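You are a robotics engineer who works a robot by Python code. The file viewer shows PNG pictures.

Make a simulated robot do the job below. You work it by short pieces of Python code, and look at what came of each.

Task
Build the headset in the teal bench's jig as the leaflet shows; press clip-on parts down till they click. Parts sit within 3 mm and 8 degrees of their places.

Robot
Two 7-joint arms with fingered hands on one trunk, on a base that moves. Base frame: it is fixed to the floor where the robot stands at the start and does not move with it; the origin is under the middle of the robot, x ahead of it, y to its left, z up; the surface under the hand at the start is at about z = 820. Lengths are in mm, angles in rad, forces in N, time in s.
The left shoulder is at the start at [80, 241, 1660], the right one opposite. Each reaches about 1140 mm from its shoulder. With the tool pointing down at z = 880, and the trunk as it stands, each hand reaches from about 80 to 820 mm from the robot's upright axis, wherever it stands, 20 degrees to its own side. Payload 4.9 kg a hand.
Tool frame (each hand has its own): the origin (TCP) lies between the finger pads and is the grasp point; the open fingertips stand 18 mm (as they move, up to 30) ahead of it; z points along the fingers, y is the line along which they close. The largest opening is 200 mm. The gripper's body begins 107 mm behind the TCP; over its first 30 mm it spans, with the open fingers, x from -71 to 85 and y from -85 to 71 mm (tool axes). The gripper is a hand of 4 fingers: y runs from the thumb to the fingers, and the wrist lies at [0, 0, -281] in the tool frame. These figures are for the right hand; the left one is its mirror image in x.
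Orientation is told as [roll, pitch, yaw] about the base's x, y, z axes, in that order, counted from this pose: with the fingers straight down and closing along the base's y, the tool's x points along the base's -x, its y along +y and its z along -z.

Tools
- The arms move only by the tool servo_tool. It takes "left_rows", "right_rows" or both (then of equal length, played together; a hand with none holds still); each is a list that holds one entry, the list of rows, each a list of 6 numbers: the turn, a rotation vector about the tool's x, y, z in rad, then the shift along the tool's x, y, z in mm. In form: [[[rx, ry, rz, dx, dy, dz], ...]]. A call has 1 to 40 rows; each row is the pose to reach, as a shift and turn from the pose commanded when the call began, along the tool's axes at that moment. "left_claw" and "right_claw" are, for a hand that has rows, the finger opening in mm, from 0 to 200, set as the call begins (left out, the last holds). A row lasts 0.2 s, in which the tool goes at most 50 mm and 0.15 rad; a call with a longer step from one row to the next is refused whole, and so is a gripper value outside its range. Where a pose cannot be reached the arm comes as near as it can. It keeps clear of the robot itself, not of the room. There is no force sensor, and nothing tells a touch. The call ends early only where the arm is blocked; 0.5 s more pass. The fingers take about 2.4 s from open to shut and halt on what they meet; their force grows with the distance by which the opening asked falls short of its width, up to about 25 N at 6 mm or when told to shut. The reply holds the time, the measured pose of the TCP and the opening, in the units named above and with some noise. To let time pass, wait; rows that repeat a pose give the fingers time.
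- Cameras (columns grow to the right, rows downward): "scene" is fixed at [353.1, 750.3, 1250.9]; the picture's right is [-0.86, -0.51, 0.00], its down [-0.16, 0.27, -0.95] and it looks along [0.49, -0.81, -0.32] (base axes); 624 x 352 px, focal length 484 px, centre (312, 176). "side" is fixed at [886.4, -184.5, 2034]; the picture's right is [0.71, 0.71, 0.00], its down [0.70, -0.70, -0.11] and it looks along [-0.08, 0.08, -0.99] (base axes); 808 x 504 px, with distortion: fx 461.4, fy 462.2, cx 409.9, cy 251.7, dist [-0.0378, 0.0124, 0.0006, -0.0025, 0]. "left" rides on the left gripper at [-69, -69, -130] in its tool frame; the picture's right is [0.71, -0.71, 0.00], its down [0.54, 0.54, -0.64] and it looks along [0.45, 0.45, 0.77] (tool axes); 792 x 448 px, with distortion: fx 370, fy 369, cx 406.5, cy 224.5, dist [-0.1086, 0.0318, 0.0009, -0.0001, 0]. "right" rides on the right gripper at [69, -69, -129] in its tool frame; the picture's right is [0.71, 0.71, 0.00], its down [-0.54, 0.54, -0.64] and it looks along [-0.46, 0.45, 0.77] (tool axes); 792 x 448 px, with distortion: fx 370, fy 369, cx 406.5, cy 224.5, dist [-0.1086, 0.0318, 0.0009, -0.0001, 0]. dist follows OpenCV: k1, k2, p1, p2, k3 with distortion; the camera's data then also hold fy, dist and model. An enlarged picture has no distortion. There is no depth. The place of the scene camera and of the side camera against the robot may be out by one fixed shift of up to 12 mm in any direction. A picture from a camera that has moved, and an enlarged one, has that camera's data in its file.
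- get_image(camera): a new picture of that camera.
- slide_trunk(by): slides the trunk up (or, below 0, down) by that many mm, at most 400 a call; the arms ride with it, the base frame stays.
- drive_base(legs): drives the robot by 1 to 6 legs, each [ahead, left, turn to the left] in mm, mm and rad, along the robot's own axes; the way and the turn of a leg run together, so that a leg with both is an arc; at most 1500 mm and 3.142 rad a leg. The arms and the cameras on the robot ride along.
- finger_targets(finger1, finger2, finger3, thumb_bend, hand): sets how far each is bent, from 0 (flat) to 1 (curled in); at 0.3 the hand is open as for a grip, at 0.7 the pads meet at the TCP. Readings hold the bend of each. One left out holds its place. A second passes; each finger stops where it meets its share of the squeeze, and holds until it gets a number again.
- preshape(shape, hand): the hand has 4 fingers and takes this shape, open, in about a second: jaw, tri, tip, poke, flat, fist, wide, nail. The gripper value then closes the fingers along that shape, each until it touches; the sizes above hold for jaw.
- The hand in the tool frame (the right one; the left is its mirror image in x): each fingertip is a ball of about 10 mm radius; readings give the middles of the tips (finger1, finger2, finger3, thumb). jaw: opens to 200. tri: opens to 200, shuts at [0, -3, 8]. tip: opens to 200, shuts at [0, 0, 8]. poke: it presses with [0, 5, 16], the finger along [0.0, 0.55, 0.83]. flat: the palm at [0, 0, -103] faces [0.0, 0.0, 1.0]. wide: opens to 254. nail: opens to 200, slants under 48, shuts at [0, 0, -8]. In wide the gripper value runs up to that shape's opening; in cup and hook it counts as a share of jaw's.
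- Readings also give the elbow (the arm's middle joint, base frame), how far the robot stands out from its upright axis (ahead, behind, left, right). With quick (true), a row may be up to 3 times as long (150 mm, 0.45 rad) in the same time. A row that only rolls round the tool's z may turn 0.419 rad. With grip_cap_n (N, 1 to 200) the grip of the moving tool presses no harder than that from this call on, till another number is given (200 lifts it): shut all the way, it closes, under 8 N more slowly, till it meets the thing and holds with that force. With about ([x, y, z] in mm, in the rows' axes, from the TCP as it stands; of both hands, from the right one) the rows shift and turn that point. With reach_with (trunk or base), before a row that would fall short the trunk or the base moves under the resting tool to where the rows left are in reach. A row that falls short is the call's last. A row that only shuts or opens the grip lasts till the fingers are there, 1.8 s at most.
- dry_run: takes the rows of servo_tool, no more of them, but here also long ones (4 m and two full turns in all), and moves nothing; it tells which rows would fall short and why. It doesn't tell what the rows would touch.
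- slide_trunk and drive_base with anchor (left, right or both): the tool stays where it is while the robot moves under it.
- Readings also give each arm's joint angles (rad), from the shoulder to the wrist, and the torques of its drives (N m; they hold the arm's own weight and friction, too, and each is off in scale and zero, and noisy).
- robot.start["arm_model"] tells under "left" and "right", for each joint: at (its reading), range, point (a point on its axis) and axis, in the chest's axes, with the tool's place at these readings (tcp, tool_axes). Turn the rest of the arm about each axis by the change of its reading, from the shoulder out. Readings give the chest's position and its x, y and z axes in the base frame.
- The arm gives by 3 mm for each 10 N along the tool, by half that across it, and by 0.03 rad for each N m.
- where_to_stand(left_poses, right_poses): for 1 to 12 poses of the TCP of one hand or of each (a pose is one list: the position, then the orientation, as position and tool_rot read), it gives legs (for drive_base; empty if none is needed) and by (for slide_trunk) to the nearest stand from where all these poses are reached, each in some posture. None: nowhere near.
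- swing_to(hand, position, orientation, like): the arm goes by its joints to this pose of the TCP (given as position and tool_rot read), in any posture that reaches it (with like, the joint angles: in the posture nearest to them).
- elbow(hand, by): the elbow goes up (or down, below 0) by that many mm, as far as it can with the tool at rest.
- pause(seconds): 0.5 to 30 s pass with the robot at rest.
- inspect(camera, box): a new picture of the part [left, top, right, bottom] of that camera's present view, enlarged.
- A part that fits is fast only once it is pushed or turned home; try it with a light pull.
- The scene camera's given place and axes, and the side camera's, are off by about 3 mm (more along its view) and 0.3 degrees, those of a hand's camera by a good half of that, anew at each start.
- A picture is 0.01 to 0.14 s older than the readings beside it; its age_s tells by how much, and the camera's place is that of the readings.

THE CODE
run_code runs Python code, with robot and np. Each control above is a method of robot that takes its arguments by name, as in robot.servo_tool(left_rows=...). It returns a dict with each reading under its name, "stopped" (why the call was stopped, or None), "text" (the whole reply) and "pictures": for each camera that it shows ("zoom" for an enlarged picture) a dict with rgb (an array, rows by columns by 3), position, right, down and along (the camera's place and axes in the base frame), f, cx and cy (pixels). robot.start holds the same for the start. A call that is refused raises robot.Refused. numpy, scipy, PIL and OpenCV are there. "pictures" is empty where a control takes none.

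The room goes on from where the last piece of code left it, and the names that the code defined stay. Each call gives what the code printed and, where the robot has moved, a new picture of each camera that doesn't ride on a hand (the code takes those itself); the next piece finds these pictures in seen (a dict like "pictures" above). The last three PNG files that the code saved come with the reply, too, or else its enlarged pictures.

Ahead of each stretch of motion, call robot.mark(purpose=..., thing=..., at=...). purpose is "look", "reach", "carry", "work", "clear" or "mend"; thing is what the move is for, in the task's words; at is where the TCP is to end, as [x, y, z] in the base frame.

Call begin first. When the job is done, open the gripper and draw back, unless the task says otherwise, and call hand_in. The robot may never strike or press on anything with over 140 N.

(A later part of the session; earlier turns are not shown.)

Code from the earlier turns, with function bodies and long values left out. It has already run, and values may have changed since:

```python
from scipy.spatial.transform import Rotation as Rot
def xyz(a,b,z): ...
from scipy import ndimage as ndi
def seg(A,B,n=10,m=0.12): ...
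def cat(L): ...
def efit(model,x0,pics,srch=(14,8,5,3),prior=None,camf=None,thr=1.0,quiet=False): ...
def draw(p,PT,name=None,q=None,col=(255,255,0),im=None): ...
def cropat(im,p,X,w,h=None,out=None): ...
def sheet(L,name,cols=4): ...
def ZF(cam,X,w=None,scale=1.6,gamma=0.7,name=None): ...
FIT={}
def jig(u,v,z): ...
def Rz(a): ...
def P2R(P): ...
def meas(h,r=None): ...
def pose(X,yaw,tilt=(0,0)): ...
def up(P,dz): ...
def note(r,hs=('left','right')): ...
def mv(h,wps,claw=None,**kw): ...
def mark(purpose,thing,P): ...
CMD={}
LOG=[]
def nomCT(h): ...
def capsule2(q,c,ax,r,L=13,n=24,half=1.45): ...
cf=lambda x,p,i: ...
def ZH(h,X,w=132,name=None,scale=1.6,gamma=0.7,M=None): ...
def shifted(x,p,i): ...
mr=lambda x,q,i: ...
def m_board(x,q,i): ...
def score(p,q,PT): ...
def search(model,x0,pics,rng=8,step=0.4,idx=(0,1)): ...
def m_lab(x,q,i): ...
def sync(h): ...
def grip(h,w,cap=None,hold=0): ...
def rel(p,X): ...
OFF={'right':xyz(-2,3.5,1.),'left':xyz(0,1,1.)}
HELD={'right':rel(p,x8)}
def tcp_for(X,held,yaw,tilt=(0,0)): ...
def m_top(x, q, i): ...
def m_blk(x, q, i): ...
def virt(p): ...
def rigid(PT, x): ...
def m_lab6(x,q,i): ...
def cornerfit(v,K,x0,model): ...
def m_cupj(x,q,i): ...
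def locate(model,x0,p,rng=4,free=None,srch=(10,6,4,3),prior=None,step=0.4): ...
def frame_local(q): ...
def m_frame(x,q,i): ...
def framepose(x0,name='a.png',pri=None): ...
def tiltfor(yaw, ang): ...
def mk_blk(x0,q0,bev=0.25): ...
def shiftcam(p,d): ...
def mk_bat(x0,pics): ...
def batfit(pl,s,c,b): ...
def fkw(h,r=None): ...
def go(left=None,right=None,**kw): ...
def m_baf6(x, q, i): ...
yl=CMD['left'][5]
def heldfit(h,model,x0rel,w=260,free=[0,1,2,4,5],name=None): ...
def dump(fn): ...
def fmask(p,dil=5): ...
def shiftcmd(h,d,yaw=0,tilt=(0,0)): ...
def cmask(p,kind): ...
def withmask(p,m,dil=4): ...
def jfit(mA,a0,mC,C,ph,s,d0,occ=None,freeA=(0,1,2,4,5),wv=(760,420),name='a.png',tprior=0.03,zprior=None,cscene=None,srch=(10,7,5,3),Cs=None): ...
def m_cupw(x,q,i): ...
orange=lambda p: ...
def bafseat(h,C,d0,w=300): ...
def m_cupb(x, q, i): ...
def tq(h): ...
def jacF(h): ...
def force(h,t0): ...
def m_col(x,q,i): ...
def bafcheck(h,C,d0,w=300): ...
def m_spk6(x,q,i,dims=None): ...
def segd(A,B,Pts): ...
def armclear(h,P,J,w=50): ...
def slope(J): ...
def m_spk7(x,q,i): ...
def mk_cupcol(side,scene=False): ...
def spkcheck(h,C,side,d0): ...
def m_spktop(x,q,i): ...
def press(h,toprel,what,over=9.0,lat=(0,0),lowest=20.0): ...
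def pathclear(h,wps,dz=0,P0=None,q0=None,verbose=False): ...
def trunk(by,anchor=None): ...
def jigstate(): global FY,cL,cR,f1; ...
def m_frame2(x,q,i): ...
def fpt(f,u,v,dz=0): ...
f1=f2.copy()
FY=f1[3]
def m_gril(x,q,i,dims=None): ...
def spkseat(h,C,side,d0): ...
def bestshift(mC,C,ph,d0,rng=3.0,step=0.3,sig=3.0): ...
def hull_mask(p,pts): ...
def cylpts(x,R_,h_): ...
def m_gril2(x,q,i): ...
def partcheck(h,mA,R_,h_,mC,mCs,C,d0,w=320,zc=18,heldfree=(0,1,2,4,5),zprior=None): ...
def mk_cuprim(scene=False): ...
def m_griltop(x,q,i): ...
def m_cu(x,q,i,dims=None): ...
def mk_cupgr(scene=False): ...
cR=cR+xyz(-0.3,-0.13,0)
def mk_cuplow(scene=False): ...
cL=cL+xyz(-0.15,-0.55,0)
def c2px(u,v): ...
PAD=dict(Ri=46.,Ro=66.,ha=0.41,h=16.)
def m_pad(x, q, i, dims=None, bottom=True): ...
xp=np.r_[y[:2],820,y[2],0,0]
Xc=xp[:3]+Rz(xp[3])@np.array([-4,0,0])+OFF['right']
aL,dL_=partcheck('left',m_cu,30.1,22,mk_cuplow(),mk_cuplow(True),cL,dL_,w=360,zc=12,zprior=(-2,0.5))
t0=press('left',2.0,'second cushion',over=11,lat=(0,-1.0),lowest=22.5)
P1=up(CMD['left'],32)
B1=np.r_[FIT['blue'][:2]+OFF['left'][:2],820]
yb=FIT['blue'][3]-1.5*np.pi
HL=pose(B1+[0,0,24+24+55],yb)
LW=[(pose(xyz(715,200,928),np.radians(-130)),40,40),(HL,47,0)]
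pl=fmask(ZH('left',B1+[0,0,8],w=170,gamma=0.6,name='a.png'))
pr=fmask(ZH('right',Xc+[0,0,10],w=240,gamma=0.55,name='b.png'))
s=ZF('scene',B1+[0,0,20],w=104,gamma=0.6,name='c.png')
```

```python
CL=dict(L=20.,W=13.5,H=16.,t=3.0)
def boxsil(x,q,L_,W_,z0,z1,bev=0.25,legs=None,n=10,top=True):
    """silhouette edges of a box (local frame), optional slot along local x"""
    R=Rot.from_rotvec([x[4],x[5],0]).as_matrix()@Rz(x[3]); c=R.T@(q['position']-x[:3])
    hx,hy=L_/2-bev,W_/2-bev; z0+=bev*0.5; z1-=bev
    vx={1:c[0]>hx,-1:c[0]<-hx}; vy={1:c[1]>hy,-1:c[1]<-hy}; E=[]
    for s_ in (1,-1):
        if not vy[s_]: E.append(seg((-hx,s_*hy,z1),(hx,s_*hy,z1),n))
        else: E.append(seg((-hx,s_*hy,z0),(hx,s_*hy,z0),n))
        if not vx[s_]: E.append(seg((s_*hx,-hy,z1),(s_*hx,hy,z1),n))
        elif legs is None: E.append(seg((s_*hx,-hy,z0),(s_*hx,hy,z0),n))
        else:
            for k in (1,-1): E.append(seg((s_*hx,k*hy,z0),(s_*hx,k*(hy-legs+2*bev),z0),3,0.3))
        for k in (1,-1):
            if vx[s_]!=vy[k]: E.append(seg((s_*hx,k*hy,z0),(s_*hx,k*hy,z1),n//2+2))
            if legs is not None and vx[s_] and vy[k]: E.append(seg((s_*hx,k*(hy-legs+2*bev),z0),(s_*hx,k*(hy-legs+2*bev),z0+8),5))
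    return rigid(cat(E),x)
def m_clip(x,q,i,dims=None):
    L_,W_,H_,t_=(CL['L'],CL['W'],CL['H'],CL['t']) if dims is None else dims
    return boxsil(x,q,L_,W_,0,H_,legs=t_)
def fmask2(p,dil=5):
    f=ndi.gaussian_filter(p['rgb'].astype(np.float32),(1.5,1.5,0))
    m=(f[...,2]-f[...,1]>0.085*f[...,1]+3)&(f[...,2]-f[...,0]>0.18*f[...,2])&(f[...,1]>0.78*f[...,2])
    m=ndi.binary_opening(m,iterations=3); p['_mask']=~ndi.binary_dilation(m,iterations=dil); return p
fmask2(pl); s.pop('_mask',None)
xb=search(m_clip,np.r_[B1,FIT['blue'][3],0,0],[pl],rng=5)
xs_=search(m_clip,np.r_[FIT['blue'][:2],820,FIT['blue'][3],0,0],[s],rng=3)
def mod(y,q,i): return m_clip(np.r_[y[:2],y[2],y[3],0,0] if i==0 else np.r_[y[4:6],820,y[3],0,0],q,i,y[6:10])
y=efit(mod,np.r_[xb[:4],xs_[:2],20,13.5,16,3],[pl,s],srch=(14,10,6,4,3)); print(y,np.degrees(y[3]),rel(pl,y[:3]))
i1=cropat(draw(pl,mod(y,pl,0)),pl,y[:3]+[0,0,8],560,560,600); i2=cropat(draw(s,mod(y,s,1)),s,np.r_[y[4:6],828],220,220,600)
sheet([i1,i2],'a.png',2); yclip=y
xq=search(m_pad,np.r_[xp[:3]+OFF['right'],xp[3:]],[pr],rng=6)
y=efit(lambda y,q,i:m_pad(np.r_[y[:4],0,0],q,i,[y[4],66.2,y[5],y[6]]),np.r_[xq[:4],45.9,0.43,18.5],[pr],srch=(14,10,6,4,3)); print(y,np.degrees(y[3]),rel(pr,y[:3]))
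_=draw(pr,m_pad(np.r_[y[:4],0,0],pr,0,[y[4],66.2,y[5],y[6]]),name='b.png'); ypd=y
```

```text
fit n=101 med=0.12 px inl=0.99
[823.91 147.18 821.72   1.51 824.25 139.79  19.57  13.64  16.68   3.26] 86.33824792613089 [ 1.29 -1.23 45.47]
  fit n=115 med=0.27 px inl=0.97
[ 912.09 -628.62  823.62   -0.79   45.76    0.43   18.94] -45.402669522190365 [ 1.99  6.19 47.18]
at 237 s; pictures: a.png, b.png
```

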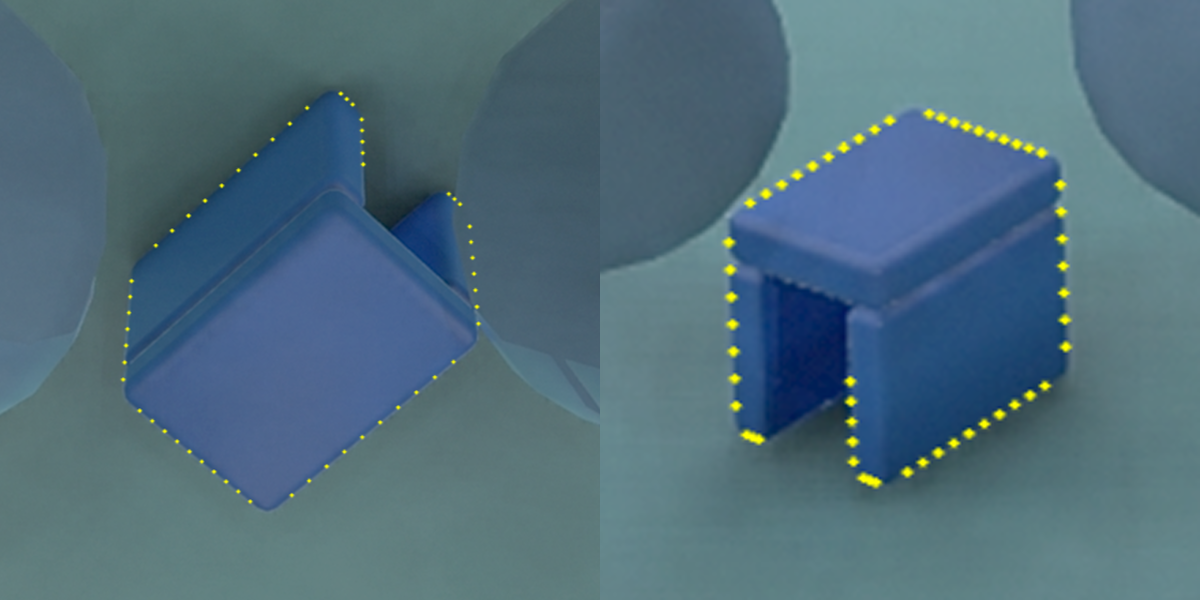

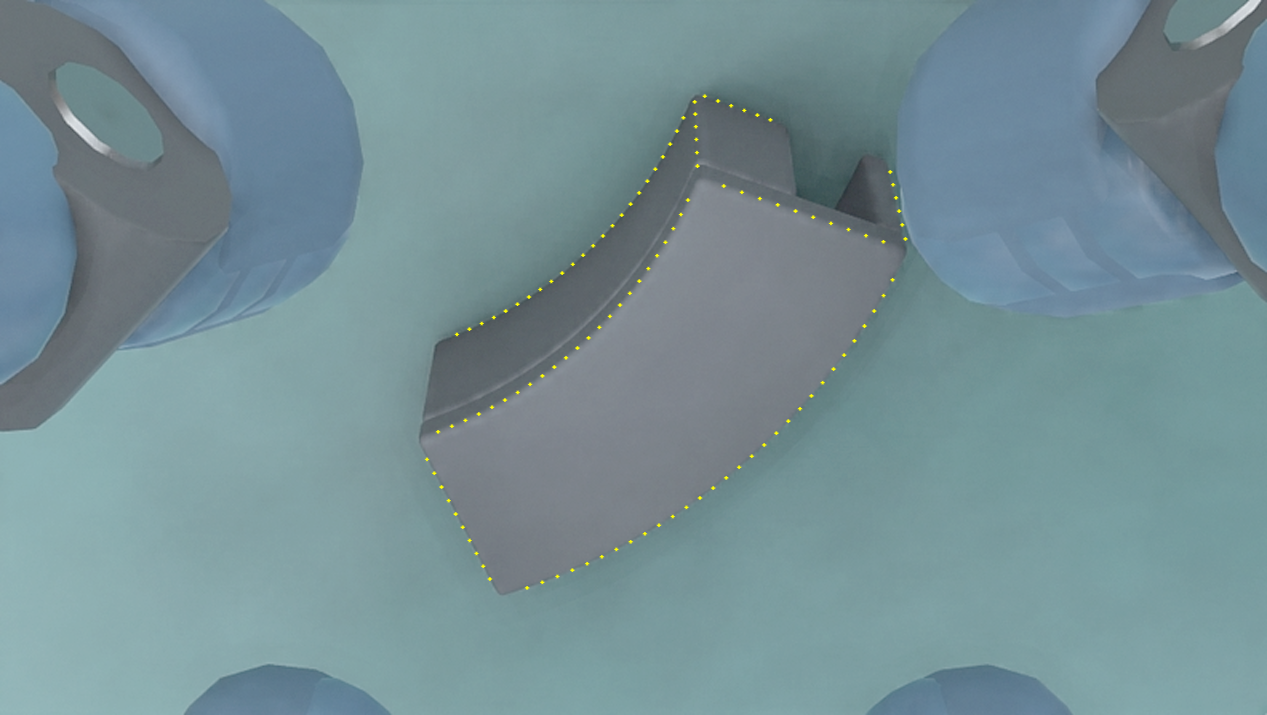

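```python
CL.update(L=19.6,W=13.64,H=16.6,t=3.25); PAD.update(Ri=45.76,ha=float(ypd[5]),h=18.9)
sync('left'); sync('right')
xb=np.r_[yclip[:4],0,0]; xq=np.r_[ypd[:4],0,0]
TLf=pose(xb[:3]+[0,0,23.8],xb[3]-1.5*np.pi)
TRf=pose(xq[:3]+Rz(xq[3])@np.array([-5,0,26.6]),xq[3]-np.pi/2)
r=go(left=[(TLf,9,0)],right=[(TRf,9,0)])
pl=fmask2(ZH('left',xb[:3]+[0,0,8],w=200,gamma=0.6)); xb=locate(m_clip,xb,pl,rng=3,free=[0,1,2,3]); print(xb,rel(pl,xb[:3])); _=draw(pl,m_clip(xb,pl,0),name='a.png')
pr=fmask(ZH('right',xq[:3]+[0,0,10],w=280,gamma=0.55)); xq=locate(m_pad,xq,pr,rng=3,free=[0,1,2,3]); print(xq,rel(pr,xq[:3])); _=draw(pr,m_pad(xq,pr,0),name='b.png')
```

```text
t238.3 left abz [671.42 497.38 845.7 ] yaw -183.7 err [-1.51  0.62  0.18] [-6.  3. -1.] w 35.7 q [-0.46 -0.58  0.65  2.17  0.34 -1.68 -1.08] chest z 1511.0
t238.3 right abz [1090.55 -157.54  849.6 ] yaw -135.6 err [-1.18 -0.04 -0.62] [ 1. -1. -3.] w 66.4 q [-0.01  0.79 -0.2   0.66  0.14 -1.44  0.3 ] chest z 1511.0
   fk-true [-9.02 -2.33 -4.09]  read-true [-7.08 -3.9  -4.29]
   fk-true [-4.76  3.47 -0.73]  read-true [-2.25  3.51 -4.11]
  fit n=54 med=0.30 px inl=0.98
[822.86 148.2  822.75   1.51   0.     0.  ] [ 0.51 -0.57 22.94]
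  fit n=116 med=0.24 px inl=0.98
[ 911.66 -628.26  822.61   -0.79    0.      0.  ] [ 0.77  5.24 26.99]
at 238 s; pictures: scene, side, a.png, b.png
```

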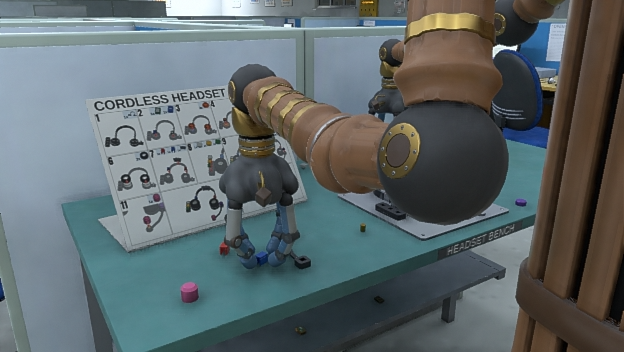

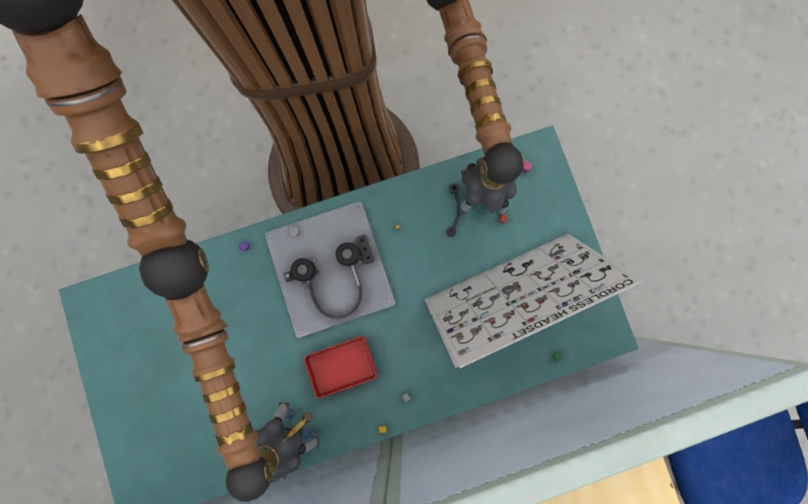

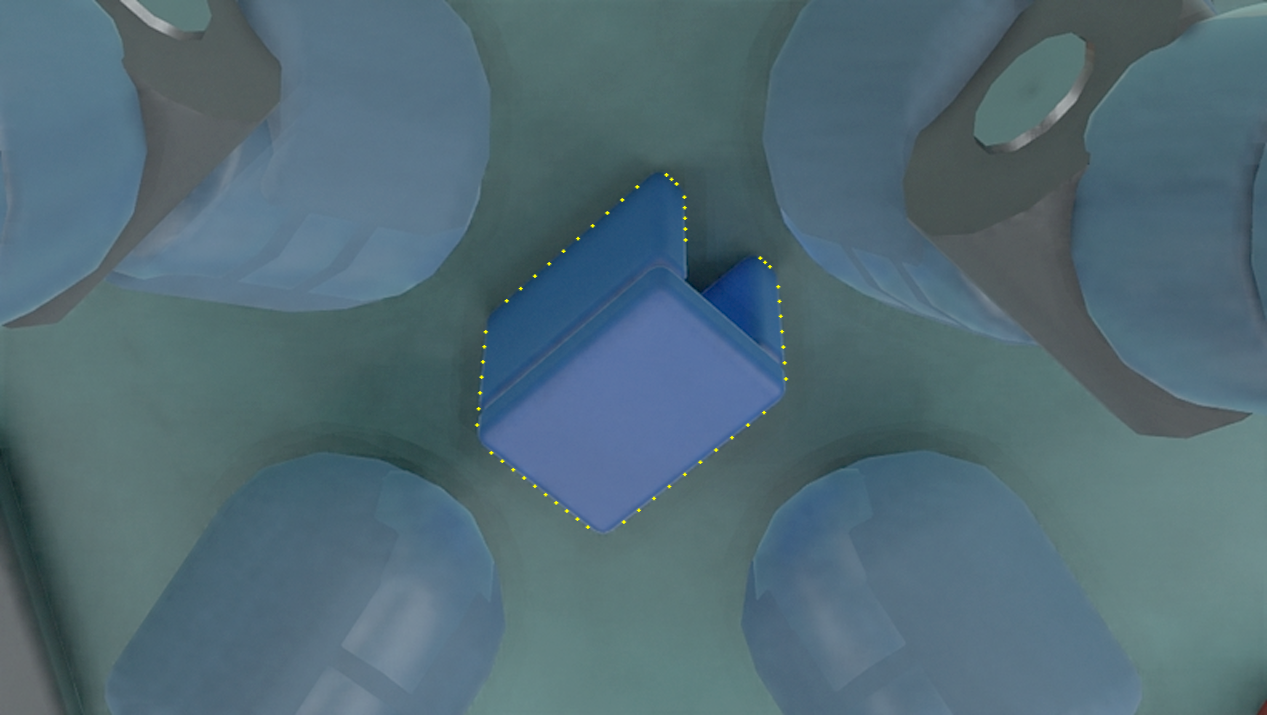

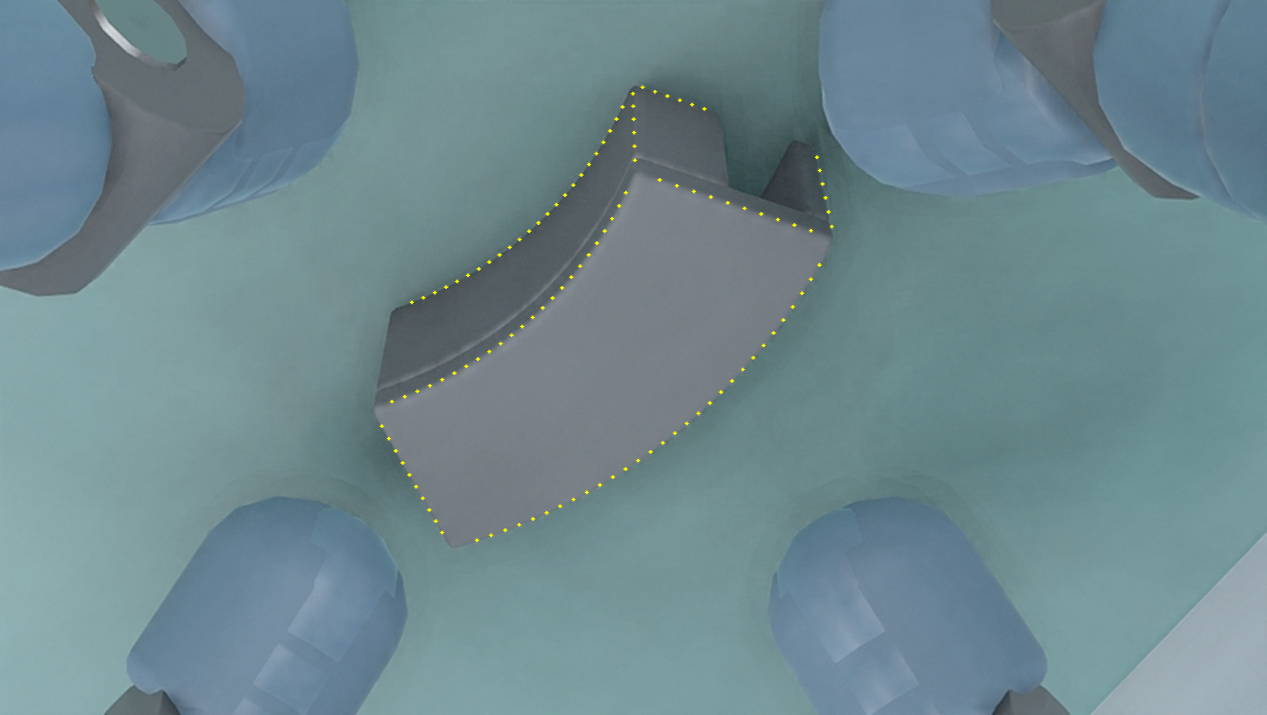

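```python
r=go(left=[(CMD['left'].copy(),10,0)],right=[(CMD['right'].copy(),10,0)],lc=0,rc=0,grip_cap_n=8,hold=4)
for h in ('left','right'): print(r[h+'_fingertips'],r[h+'_bend'])
pl=fmask2(ZH('left',xb[:3]+[0,0,8],w=200,gamma=0.6)); xb=locate(m_clip,xb,pl,rng=3,free=[0,1,2,3]); print(xb,rel(pl,xb[:3])); _=draw(pl,m_clip(xb,pl,0),name='a.png')
pr=fmask(ZH('right',xq[:3]+[0,0,10],w=280,gamma=0.55)); xq=locate(m_pad,xq,pr,rng=5,free=[0,1,2,3,4,5]); print(xq,rel(pr,xq[:3])); _=draw(pr,m_pad(xq,pr,0),name='b.png')
s=ZF('scene',B1+[0,0,20],w=104,gamma=0.6,name='c.png')
```

```text
t241.6 left abz [671.33 497.34 845.7 ] yaw -183.7 err [-1.61  0.62  0.18] [-6.  3. -1.] w 16.2 q [-0.46 -0.58  0.65  2.17  0.34 -1.68 -1.08] chest z 1511.0
t241.6 right abz [1090.51 -157.45  849.6 ] yaw -135.6 err [-1.18  0.06 -0.62] [ 1. -1. -3.] w 25.1 q [-0.01  0.79 -0.2   0.66  0.14 -1.44  0.3 ] chest z 1511.0
   fk-true [-9.11 -2.3  -4.02]  read-true [-7.17 -3.94 -4.29]
   fk-true [-4.83  3.57 -0.67]  read-true [-2.29  3.6  -4.11]
[[-11.4, -0.3, 7.7], [-0.2, 17.2, 7.0], [16.0, 0.2, 8.2], [0.5, -17.4, 6.8]] [0.69, 0.68, 0.68, 0.66]
[[33.9, -0.8, 6.8], [0.4, 22.5, 7.9], [-31.7, -0.6, 7.8], [0.7, -14.0, 8.0]] [0.61, 0.65, 0.61, 0.68]
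  fit n=15 med=0.34 px inl=0.80
[820.14 151.69 825.6    1.54   0.     0.  ] [-2.35 -3.86 20.09]
  fit n=47 med=0.35 px inl=0.83
[ 911.75 -628.29  823.39   -0.8     0.      0.04] [ 0.75  5.39 26.21]
at 242 s; pictures: scene, side, a.png, b.png, c.png
```

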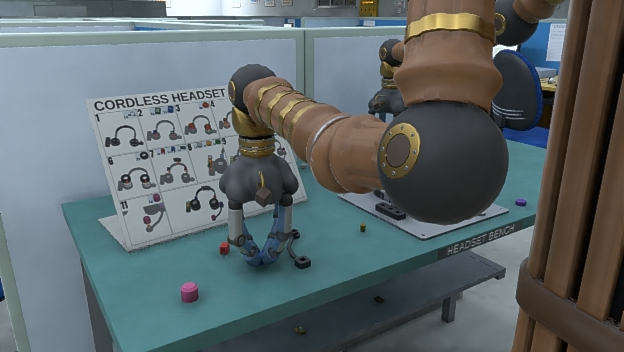

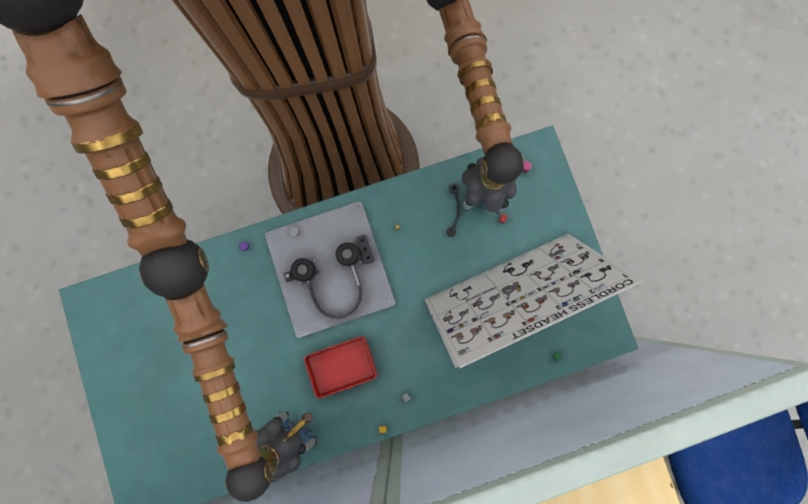

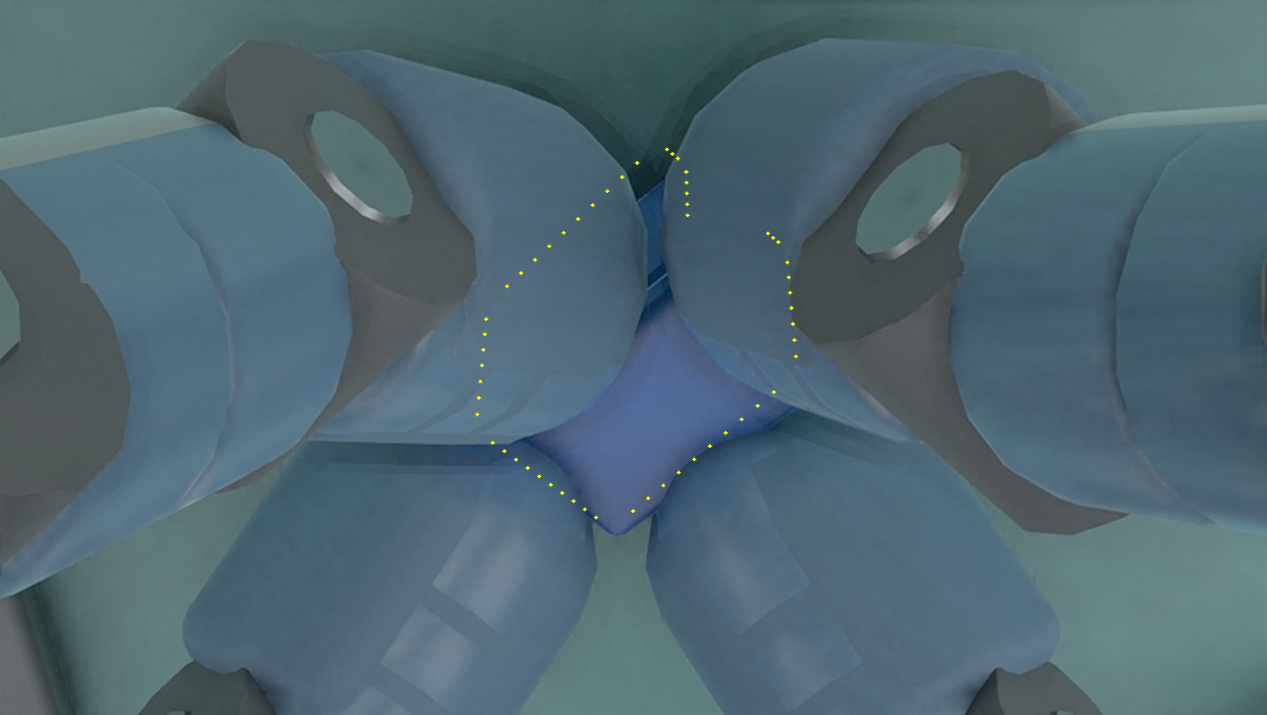

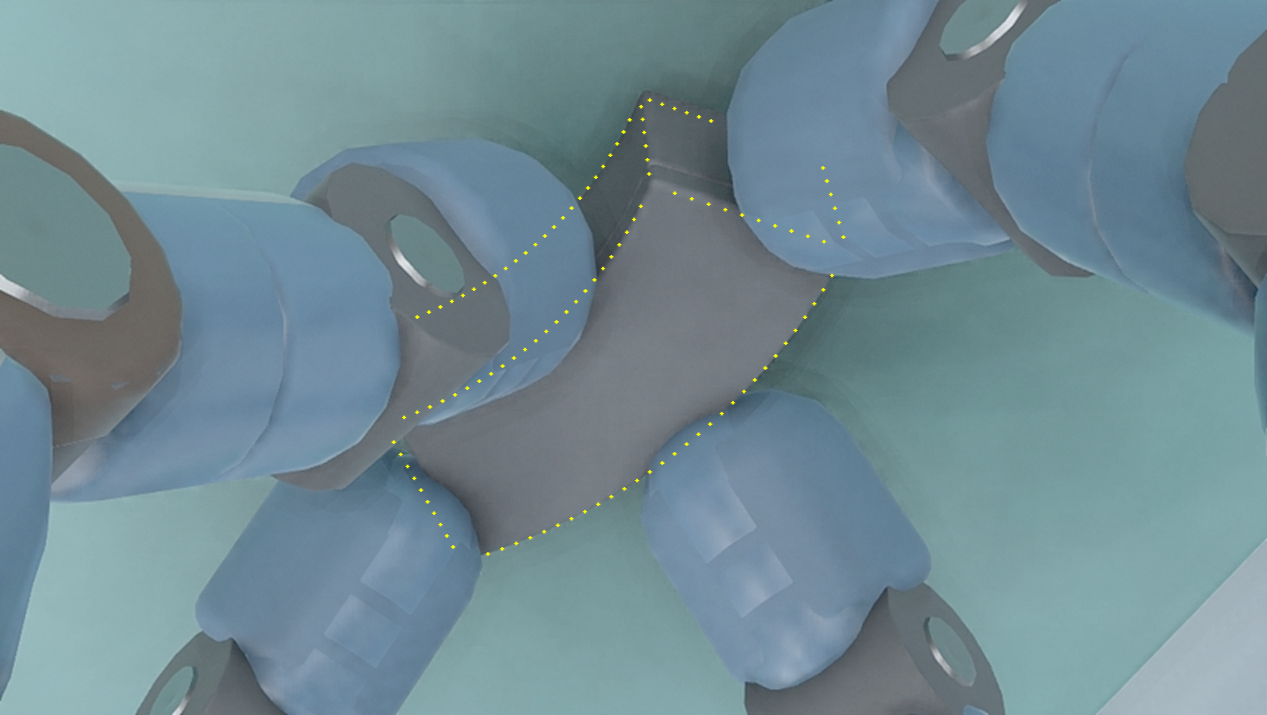

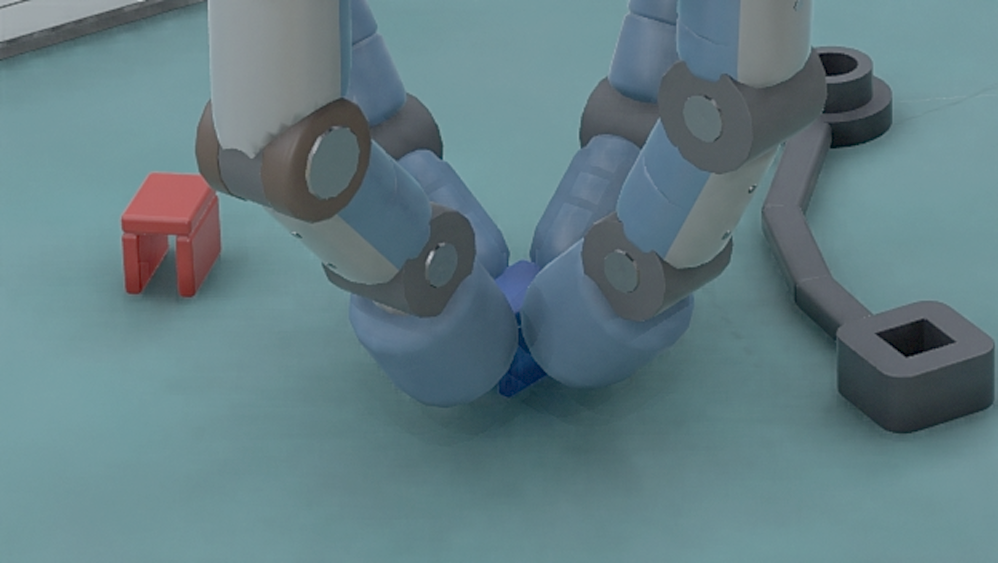

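```python
HELD['left']=np.array([1.5,-0.6,22.9]); HELD['right']=np.array([0.75,5.4,26.5])
mark('carry','blue clip onto the band',up(CMD['left'],55))
r=trunk(55)
r=robot.finger_targets(finger1=0.76,finger2=0.28,finger3=0.76,thumb_bend=0.28,hand='left'); note(r)
print(r['left_fingertips'],r['left_bend'],r['left_shape'],r['text'][:300])
def heldpose(h,yawoff):
    P=meas(h); return np.r_[P[:3]+P2R(P)@HELD[h],P[5]+yawoff,0,0]
xb=heldpose('left',1.5*np.pi)
pl=fmask2(ZH('left',xb[:3]+[0,0,8],w=200,gamma=0.6)); xb=locate(m_clip,xb,pl,rng=3,free=[0,1,2,3]); print(xb,rel(pl,xb[:3])); _=draw(pl,m_clip(xb,pl,0),name='a.png')
s=ZF('scene',B1+[0,0,70],w=104,gamma=0.6,name='c.png')
xq=heldpose('right',np.pi/2)
pr=fmask(ZH('right',xq[:3]+[0,0,10],w=280,gamma=0.55)); xq=locate(m_pad,xq,pr,rng=3,free=[0,1,2,3]); print(xq,rel(pr,xq[:3]),r['right_fingertips']); _=draw(pr,m_pad(xq,pr,0),name='b.png')
```

```text
t242.9 left abz [673.48 499.52 900.5 ] yaw -183.7 err [ 1.29  1.62 -0.02] [-6.  3. -1.] w 16.5 q [-0.46 -0.58  0.65  2.18  0.34 -1.69 -1.08] chest z 1564.1
t242.9 right abz [1091.76 -157.73  903.4 ] yaw -135.6 err [-0.18 -0.74 -1.82] [ 2. -1. -3.] w 24.5 q [-0.01  0.79 -0.2   0.67  0.14 -1.45  0.3 ] chest z 1564.1
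[-583.0, 257.0]
t244.0 left abz [673.26 499.52 900.7 ] yaw -183.7 err [1.09 1.72 0.18] [-6.  3. -1.] w 26.5 q [-0.46 -0.58  0.65  2.18  0.34 -1.69 -1.08] chest z 1564.2
t244.0 right abz [1091.49 -157.86  903.6 ] yaw -135.6 err [-0.48 -0.74 -1.62] [ 1. -1. -3.] w 24.5 q [-0.01  0.79 -0.2   0.67  0.14 -1.45  0.3 ] chest z 1564.2
[[-12.7, 0.5, 9.3], [-0.5, 29.4, 12.0], [17.5, 0.2, 8.5], [-0.4, -39.2, 13.2]] [0.68, 0.61, 0.67, 0.62] fingers t: 244.0
left_position: [825.0, 148.9, 900.7]
left_tool_rot: [0.006, -0.003, 3.077]
left_width: 26.5
left_shape: fingers
left_bend: [0.68, 0.61, 0.67, 0.62]
left_fingertips: [[-12.7, 0.5, 9.3], [-0.5, 29.4, 12.0], [17.5, 0.2, 8.5], [-0.4, -39.2, 13.2]]
left_joint angles: [-0.456, -0.578, 0.649, 2.17
  fit n=39 med=0.28 px inl=0.95
[826.   150.93 876.07   1.49   0.     0.  ] [ 0.94 -2.24 24.61]
  fit n=52 med=0.28 px inl=0.81
[ 913.12 -627.31  879.85   -0.8     0.      0.  ] [ 2.48  4.59 23.76] [[31.9, 0.4, 6.4], [0.4, 22.5, 7.9], [-31.7, -0.3, 7.9], [0.7, -14.0, 8.0]]
at 244 s; pictures: scene, side, a.png, c.png, b.png
```

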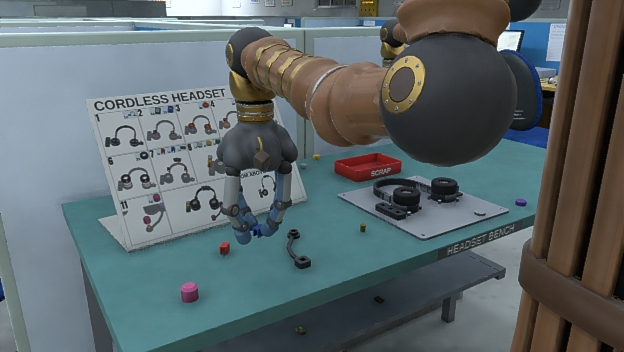

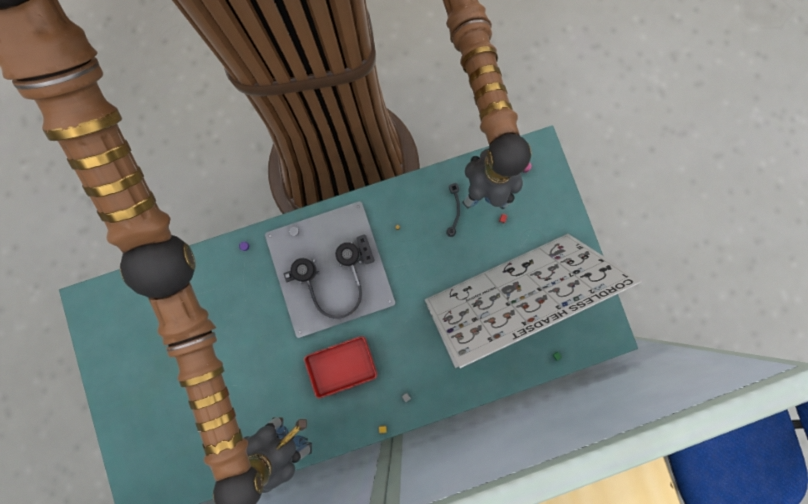

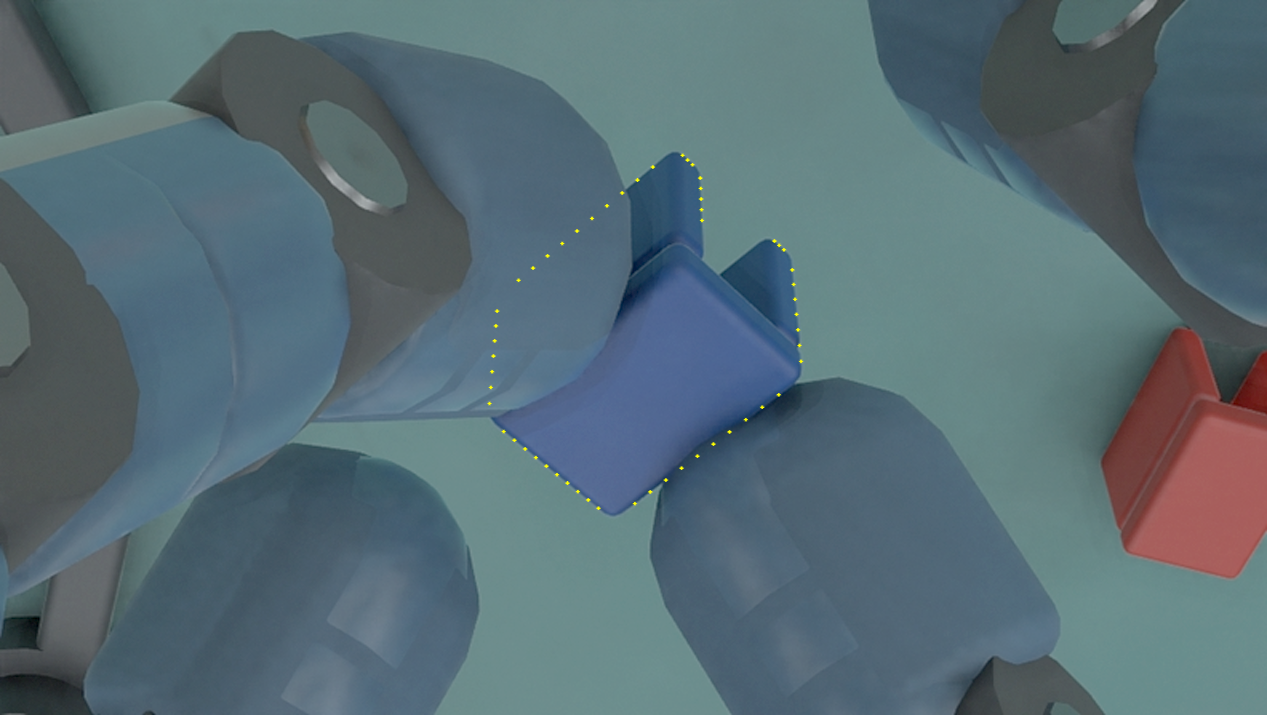

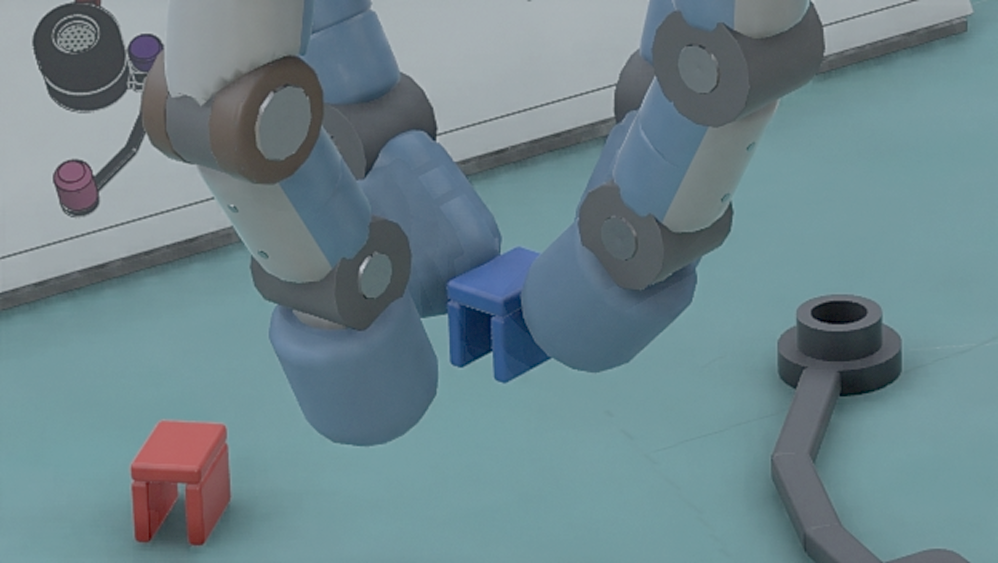

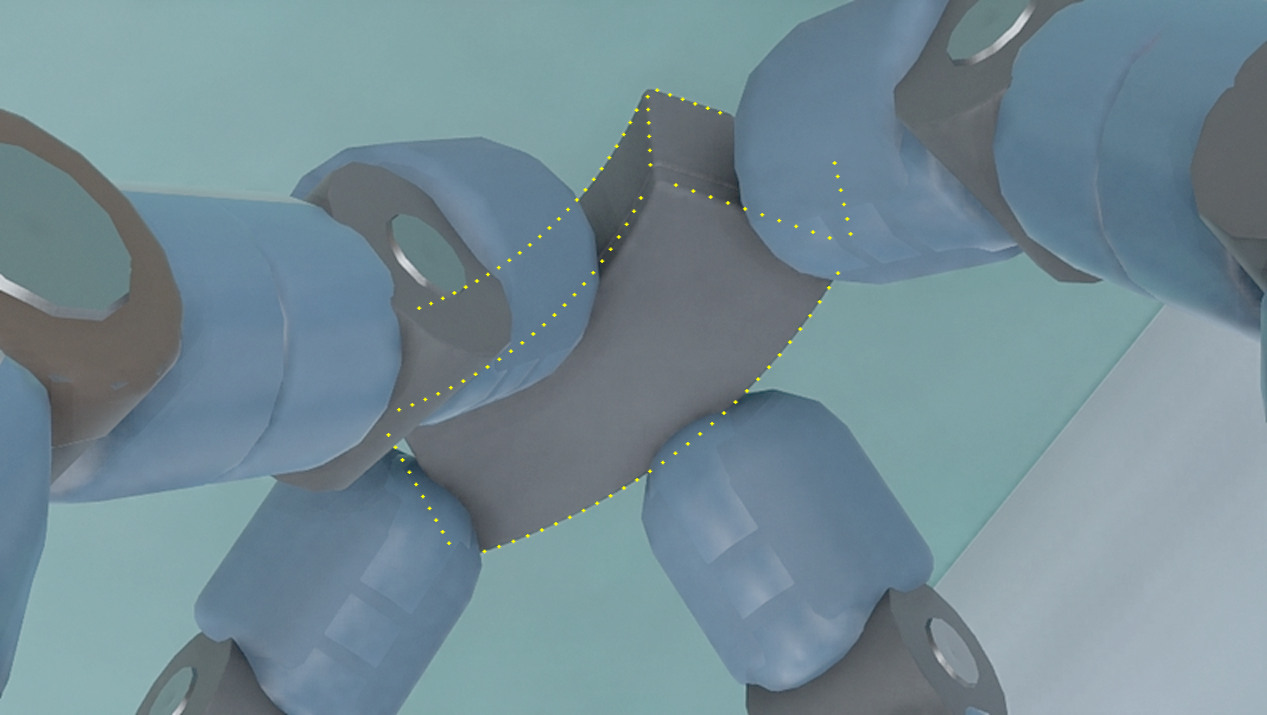

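```python
HELD['left']=np.array([0.94,-2.24,24.6]); yoff=xb[3]-meas('left')[5]; print(np.degrees(yoff))
sync('left')
f1[:3]=(cL+cR)/2; dv=cL-cR; f1[3]=np.arctan2(dv[1],dv[0])-np.pi/2; print('frame yaw',np.degrees(f1[3]),np.degrees(FY)); FY=f1[3]
CB=fpt(f1,60,60); dLc=np.array([-0.3,-5.5,-2.0])
HL=tcp_for(CB-dLc+[0,0,34],HELD['left'],FY-yoff+2*np.pi-2*np.pi)
HL[5]=(HL[5]-CMD['left'][5]+np.pi)%(2*np.pi)+CMD['left'][5]-np.pi; HL=tcp_for(CB-dLc+[0,0,34],HELD['left'],HL[5]); print(HL,np.degrees(HL[5]))
LW=[(pose(xyz(690,440,918),CMD['left'][5]+0.15),30,40),(up(HL,12),40,10),(HL,12,0)]
pathclear('left',LW); go(left=LW,dry=True)
mark('carry','blue clip onto the band',HL)
r=mv('left',LW); print(r['left_fingertips'],r['left_bend'])
xb=heldpose('left',yoff)
pl=fmask2(ZH('left',xb[:3]+[0,0,-12],w=260,gamma=0.55,name='a.png'))
s=ZF('scene',CB+[0,0,20],w=104,gamma=0.6,name='b.png')
```

```text
269.0410750618344
frame yaw -25.505152535387204 -25.436470692991616
[ 741.5  -230.84  904.67    0.      0.     -5.14] -294.5462275972216
21 rows {'fore': 274, 'wrist': 265, 'neck': 207, 'hand': 96, 'cam': 139, 'wall_hand': 380, 'wall_cam': 362, '-err': -0.0} q [-1.08 -0.04  0.59  1.87  0.02 -1.84 -2.45]
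21 rows; every row is in reach
left fingertips at the last pose, as now bent (base frame): [[747.0, -220.0, 896.0], [715.0, -218.0, 893.0], [734.0, -248.0, 896.0], [777.0, -248.0, 892.0]]
t248.6 left abz [766.74 121.88 905.5 ] yaw -294.2 err [-0.3  -0.16  0.83] [-3. -2.  6.] w 27.9 q [-1.06 -0.06  0.56  1.89  0.03 -1.84 -2.44] chest z 1564.1
   fk-true [-9.2  -2.13 -1.3 ]  read-true [-5.44 -2.04 -3.46]
[[-12.7, 0.5, 9.3], [-1.1, 31.1, 12.5], [17.5, 0.2, 8.5], [0.2, -39.5, 14.1]] [0.68, 0.6, 0.67, 0.62]
at 249 s; pictures: scene, side, a.png, b.png
```

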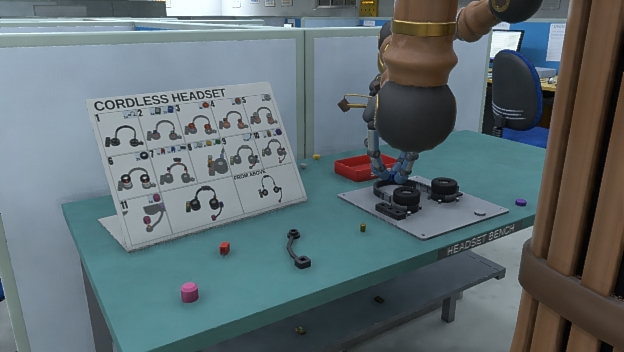

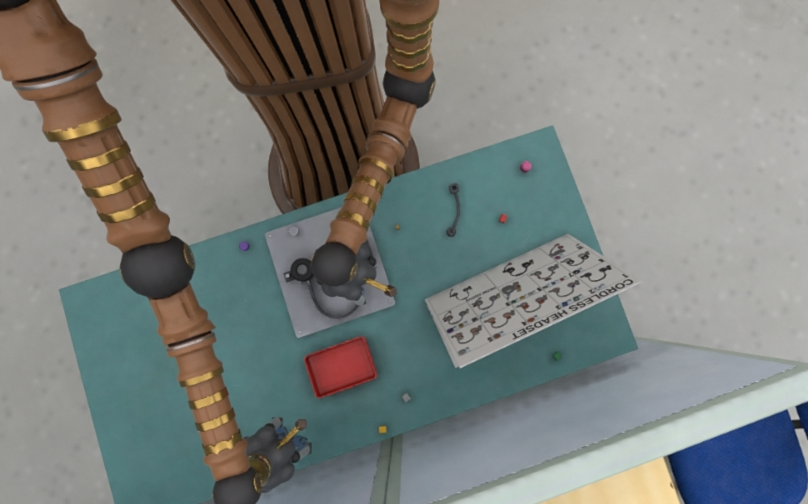

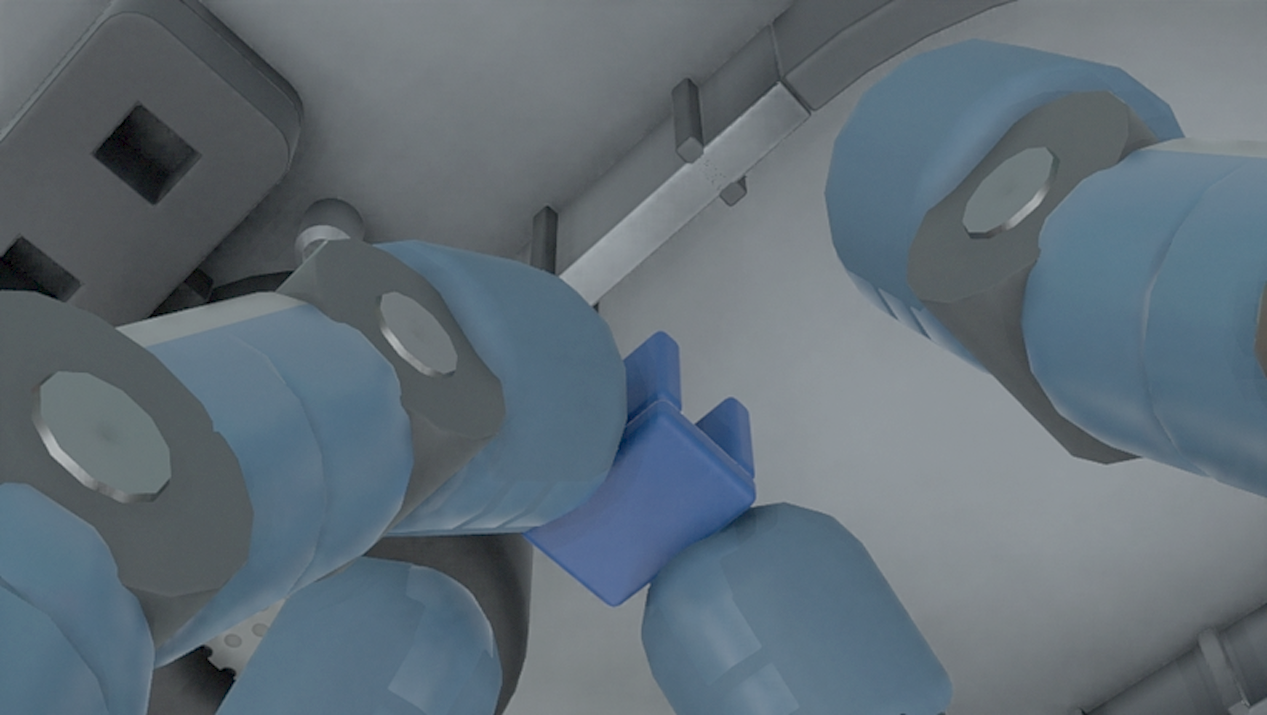

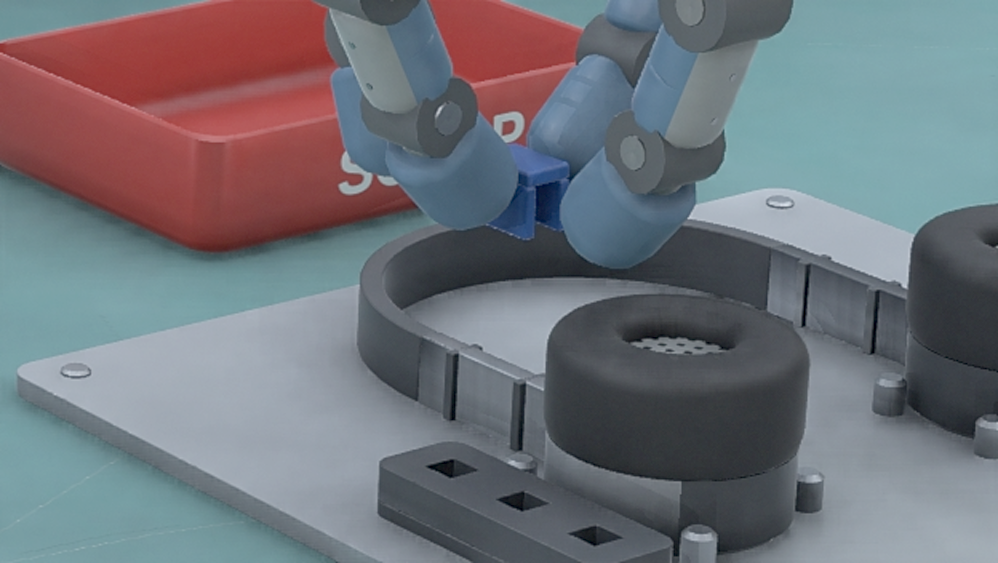

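```python
r=robot.finger_targets(finger2=0.28,hand='left'); note(r)
print(r['left_fingertips'],r['left_bend'],r['left_width'],r['stopped'])
print(r['text'][:120]); print([l for l in r['text'].split('\n') if ':' not in l[:25]])
```

```text
t250.3 left abz [767.05 121.93 905.2 ] yaw -294.2 err [-0.   -0.26  0.53] [-3. -1.  6.] w 55.9 q [-1.06 -0.06  0.56  1.89  0.03 -1.84 -2.44] chest z 1564.1
t250.3 right abz [1090.28 -158.57  903.5 ] yaw -135.6 err [-1.88 -0.84 -1.72] [ 3. -1. -3.] w 25.9 q [-0.01  0.78 -0.2   0.68  0.14 -1.45  0.3 ] chest z 1564.1
[[-13.7, 0.2, 10.1], [0.1, 47.3, 15.8], [17.9, 0.1, 10.2], [0.2, -69.3, 18.5]] [0.67, 0.53, 0.66, 0.57] 55.9 None
t: 250.3
left_position: [741.5, -231.1, 905.2]
left_tool_rot: [-0.002, 0.002, 1.148]
left_width: 55.9
left_shape: finger
['trunk travel left (down, up): [-583.0, 257.0]']
at 250 s; pictures: scene, side
```

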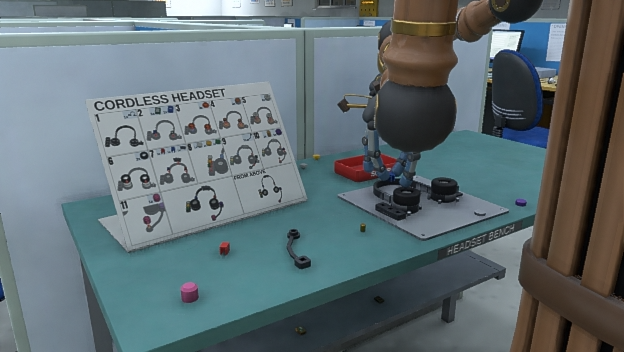

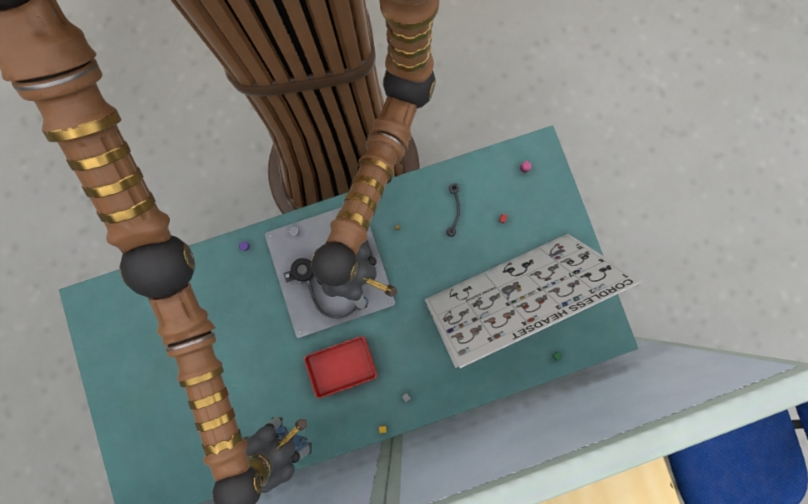

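```python
xb=heldpose('left',yoff)
pl=fmask2(ZH('left',xb[:3]+[0,0,-2],w=220,gamma=0.55))
xb=locate(m_clip,xb,pl,rng=3,free=[0,1,2,3]); print(xb,rel(pl,xb[:3])); _=draw(pl,m_clip(xb,pl,0),name='a.png')
s=ZF('scene',CB+[0,0,20],w=104,gamma=0.6,name='b.png')
rr=robot.get_image(camera='left'); print(rr['text'][:600])
```

```text
fit n=35 med=0.36 px inl=0.94
[ 743.34 -232.91  879.57   -0.44    0.      0.  ] [ 0.84 -2.36 25.64]
taken
at 250 s; pictures: a.png, b.png
```

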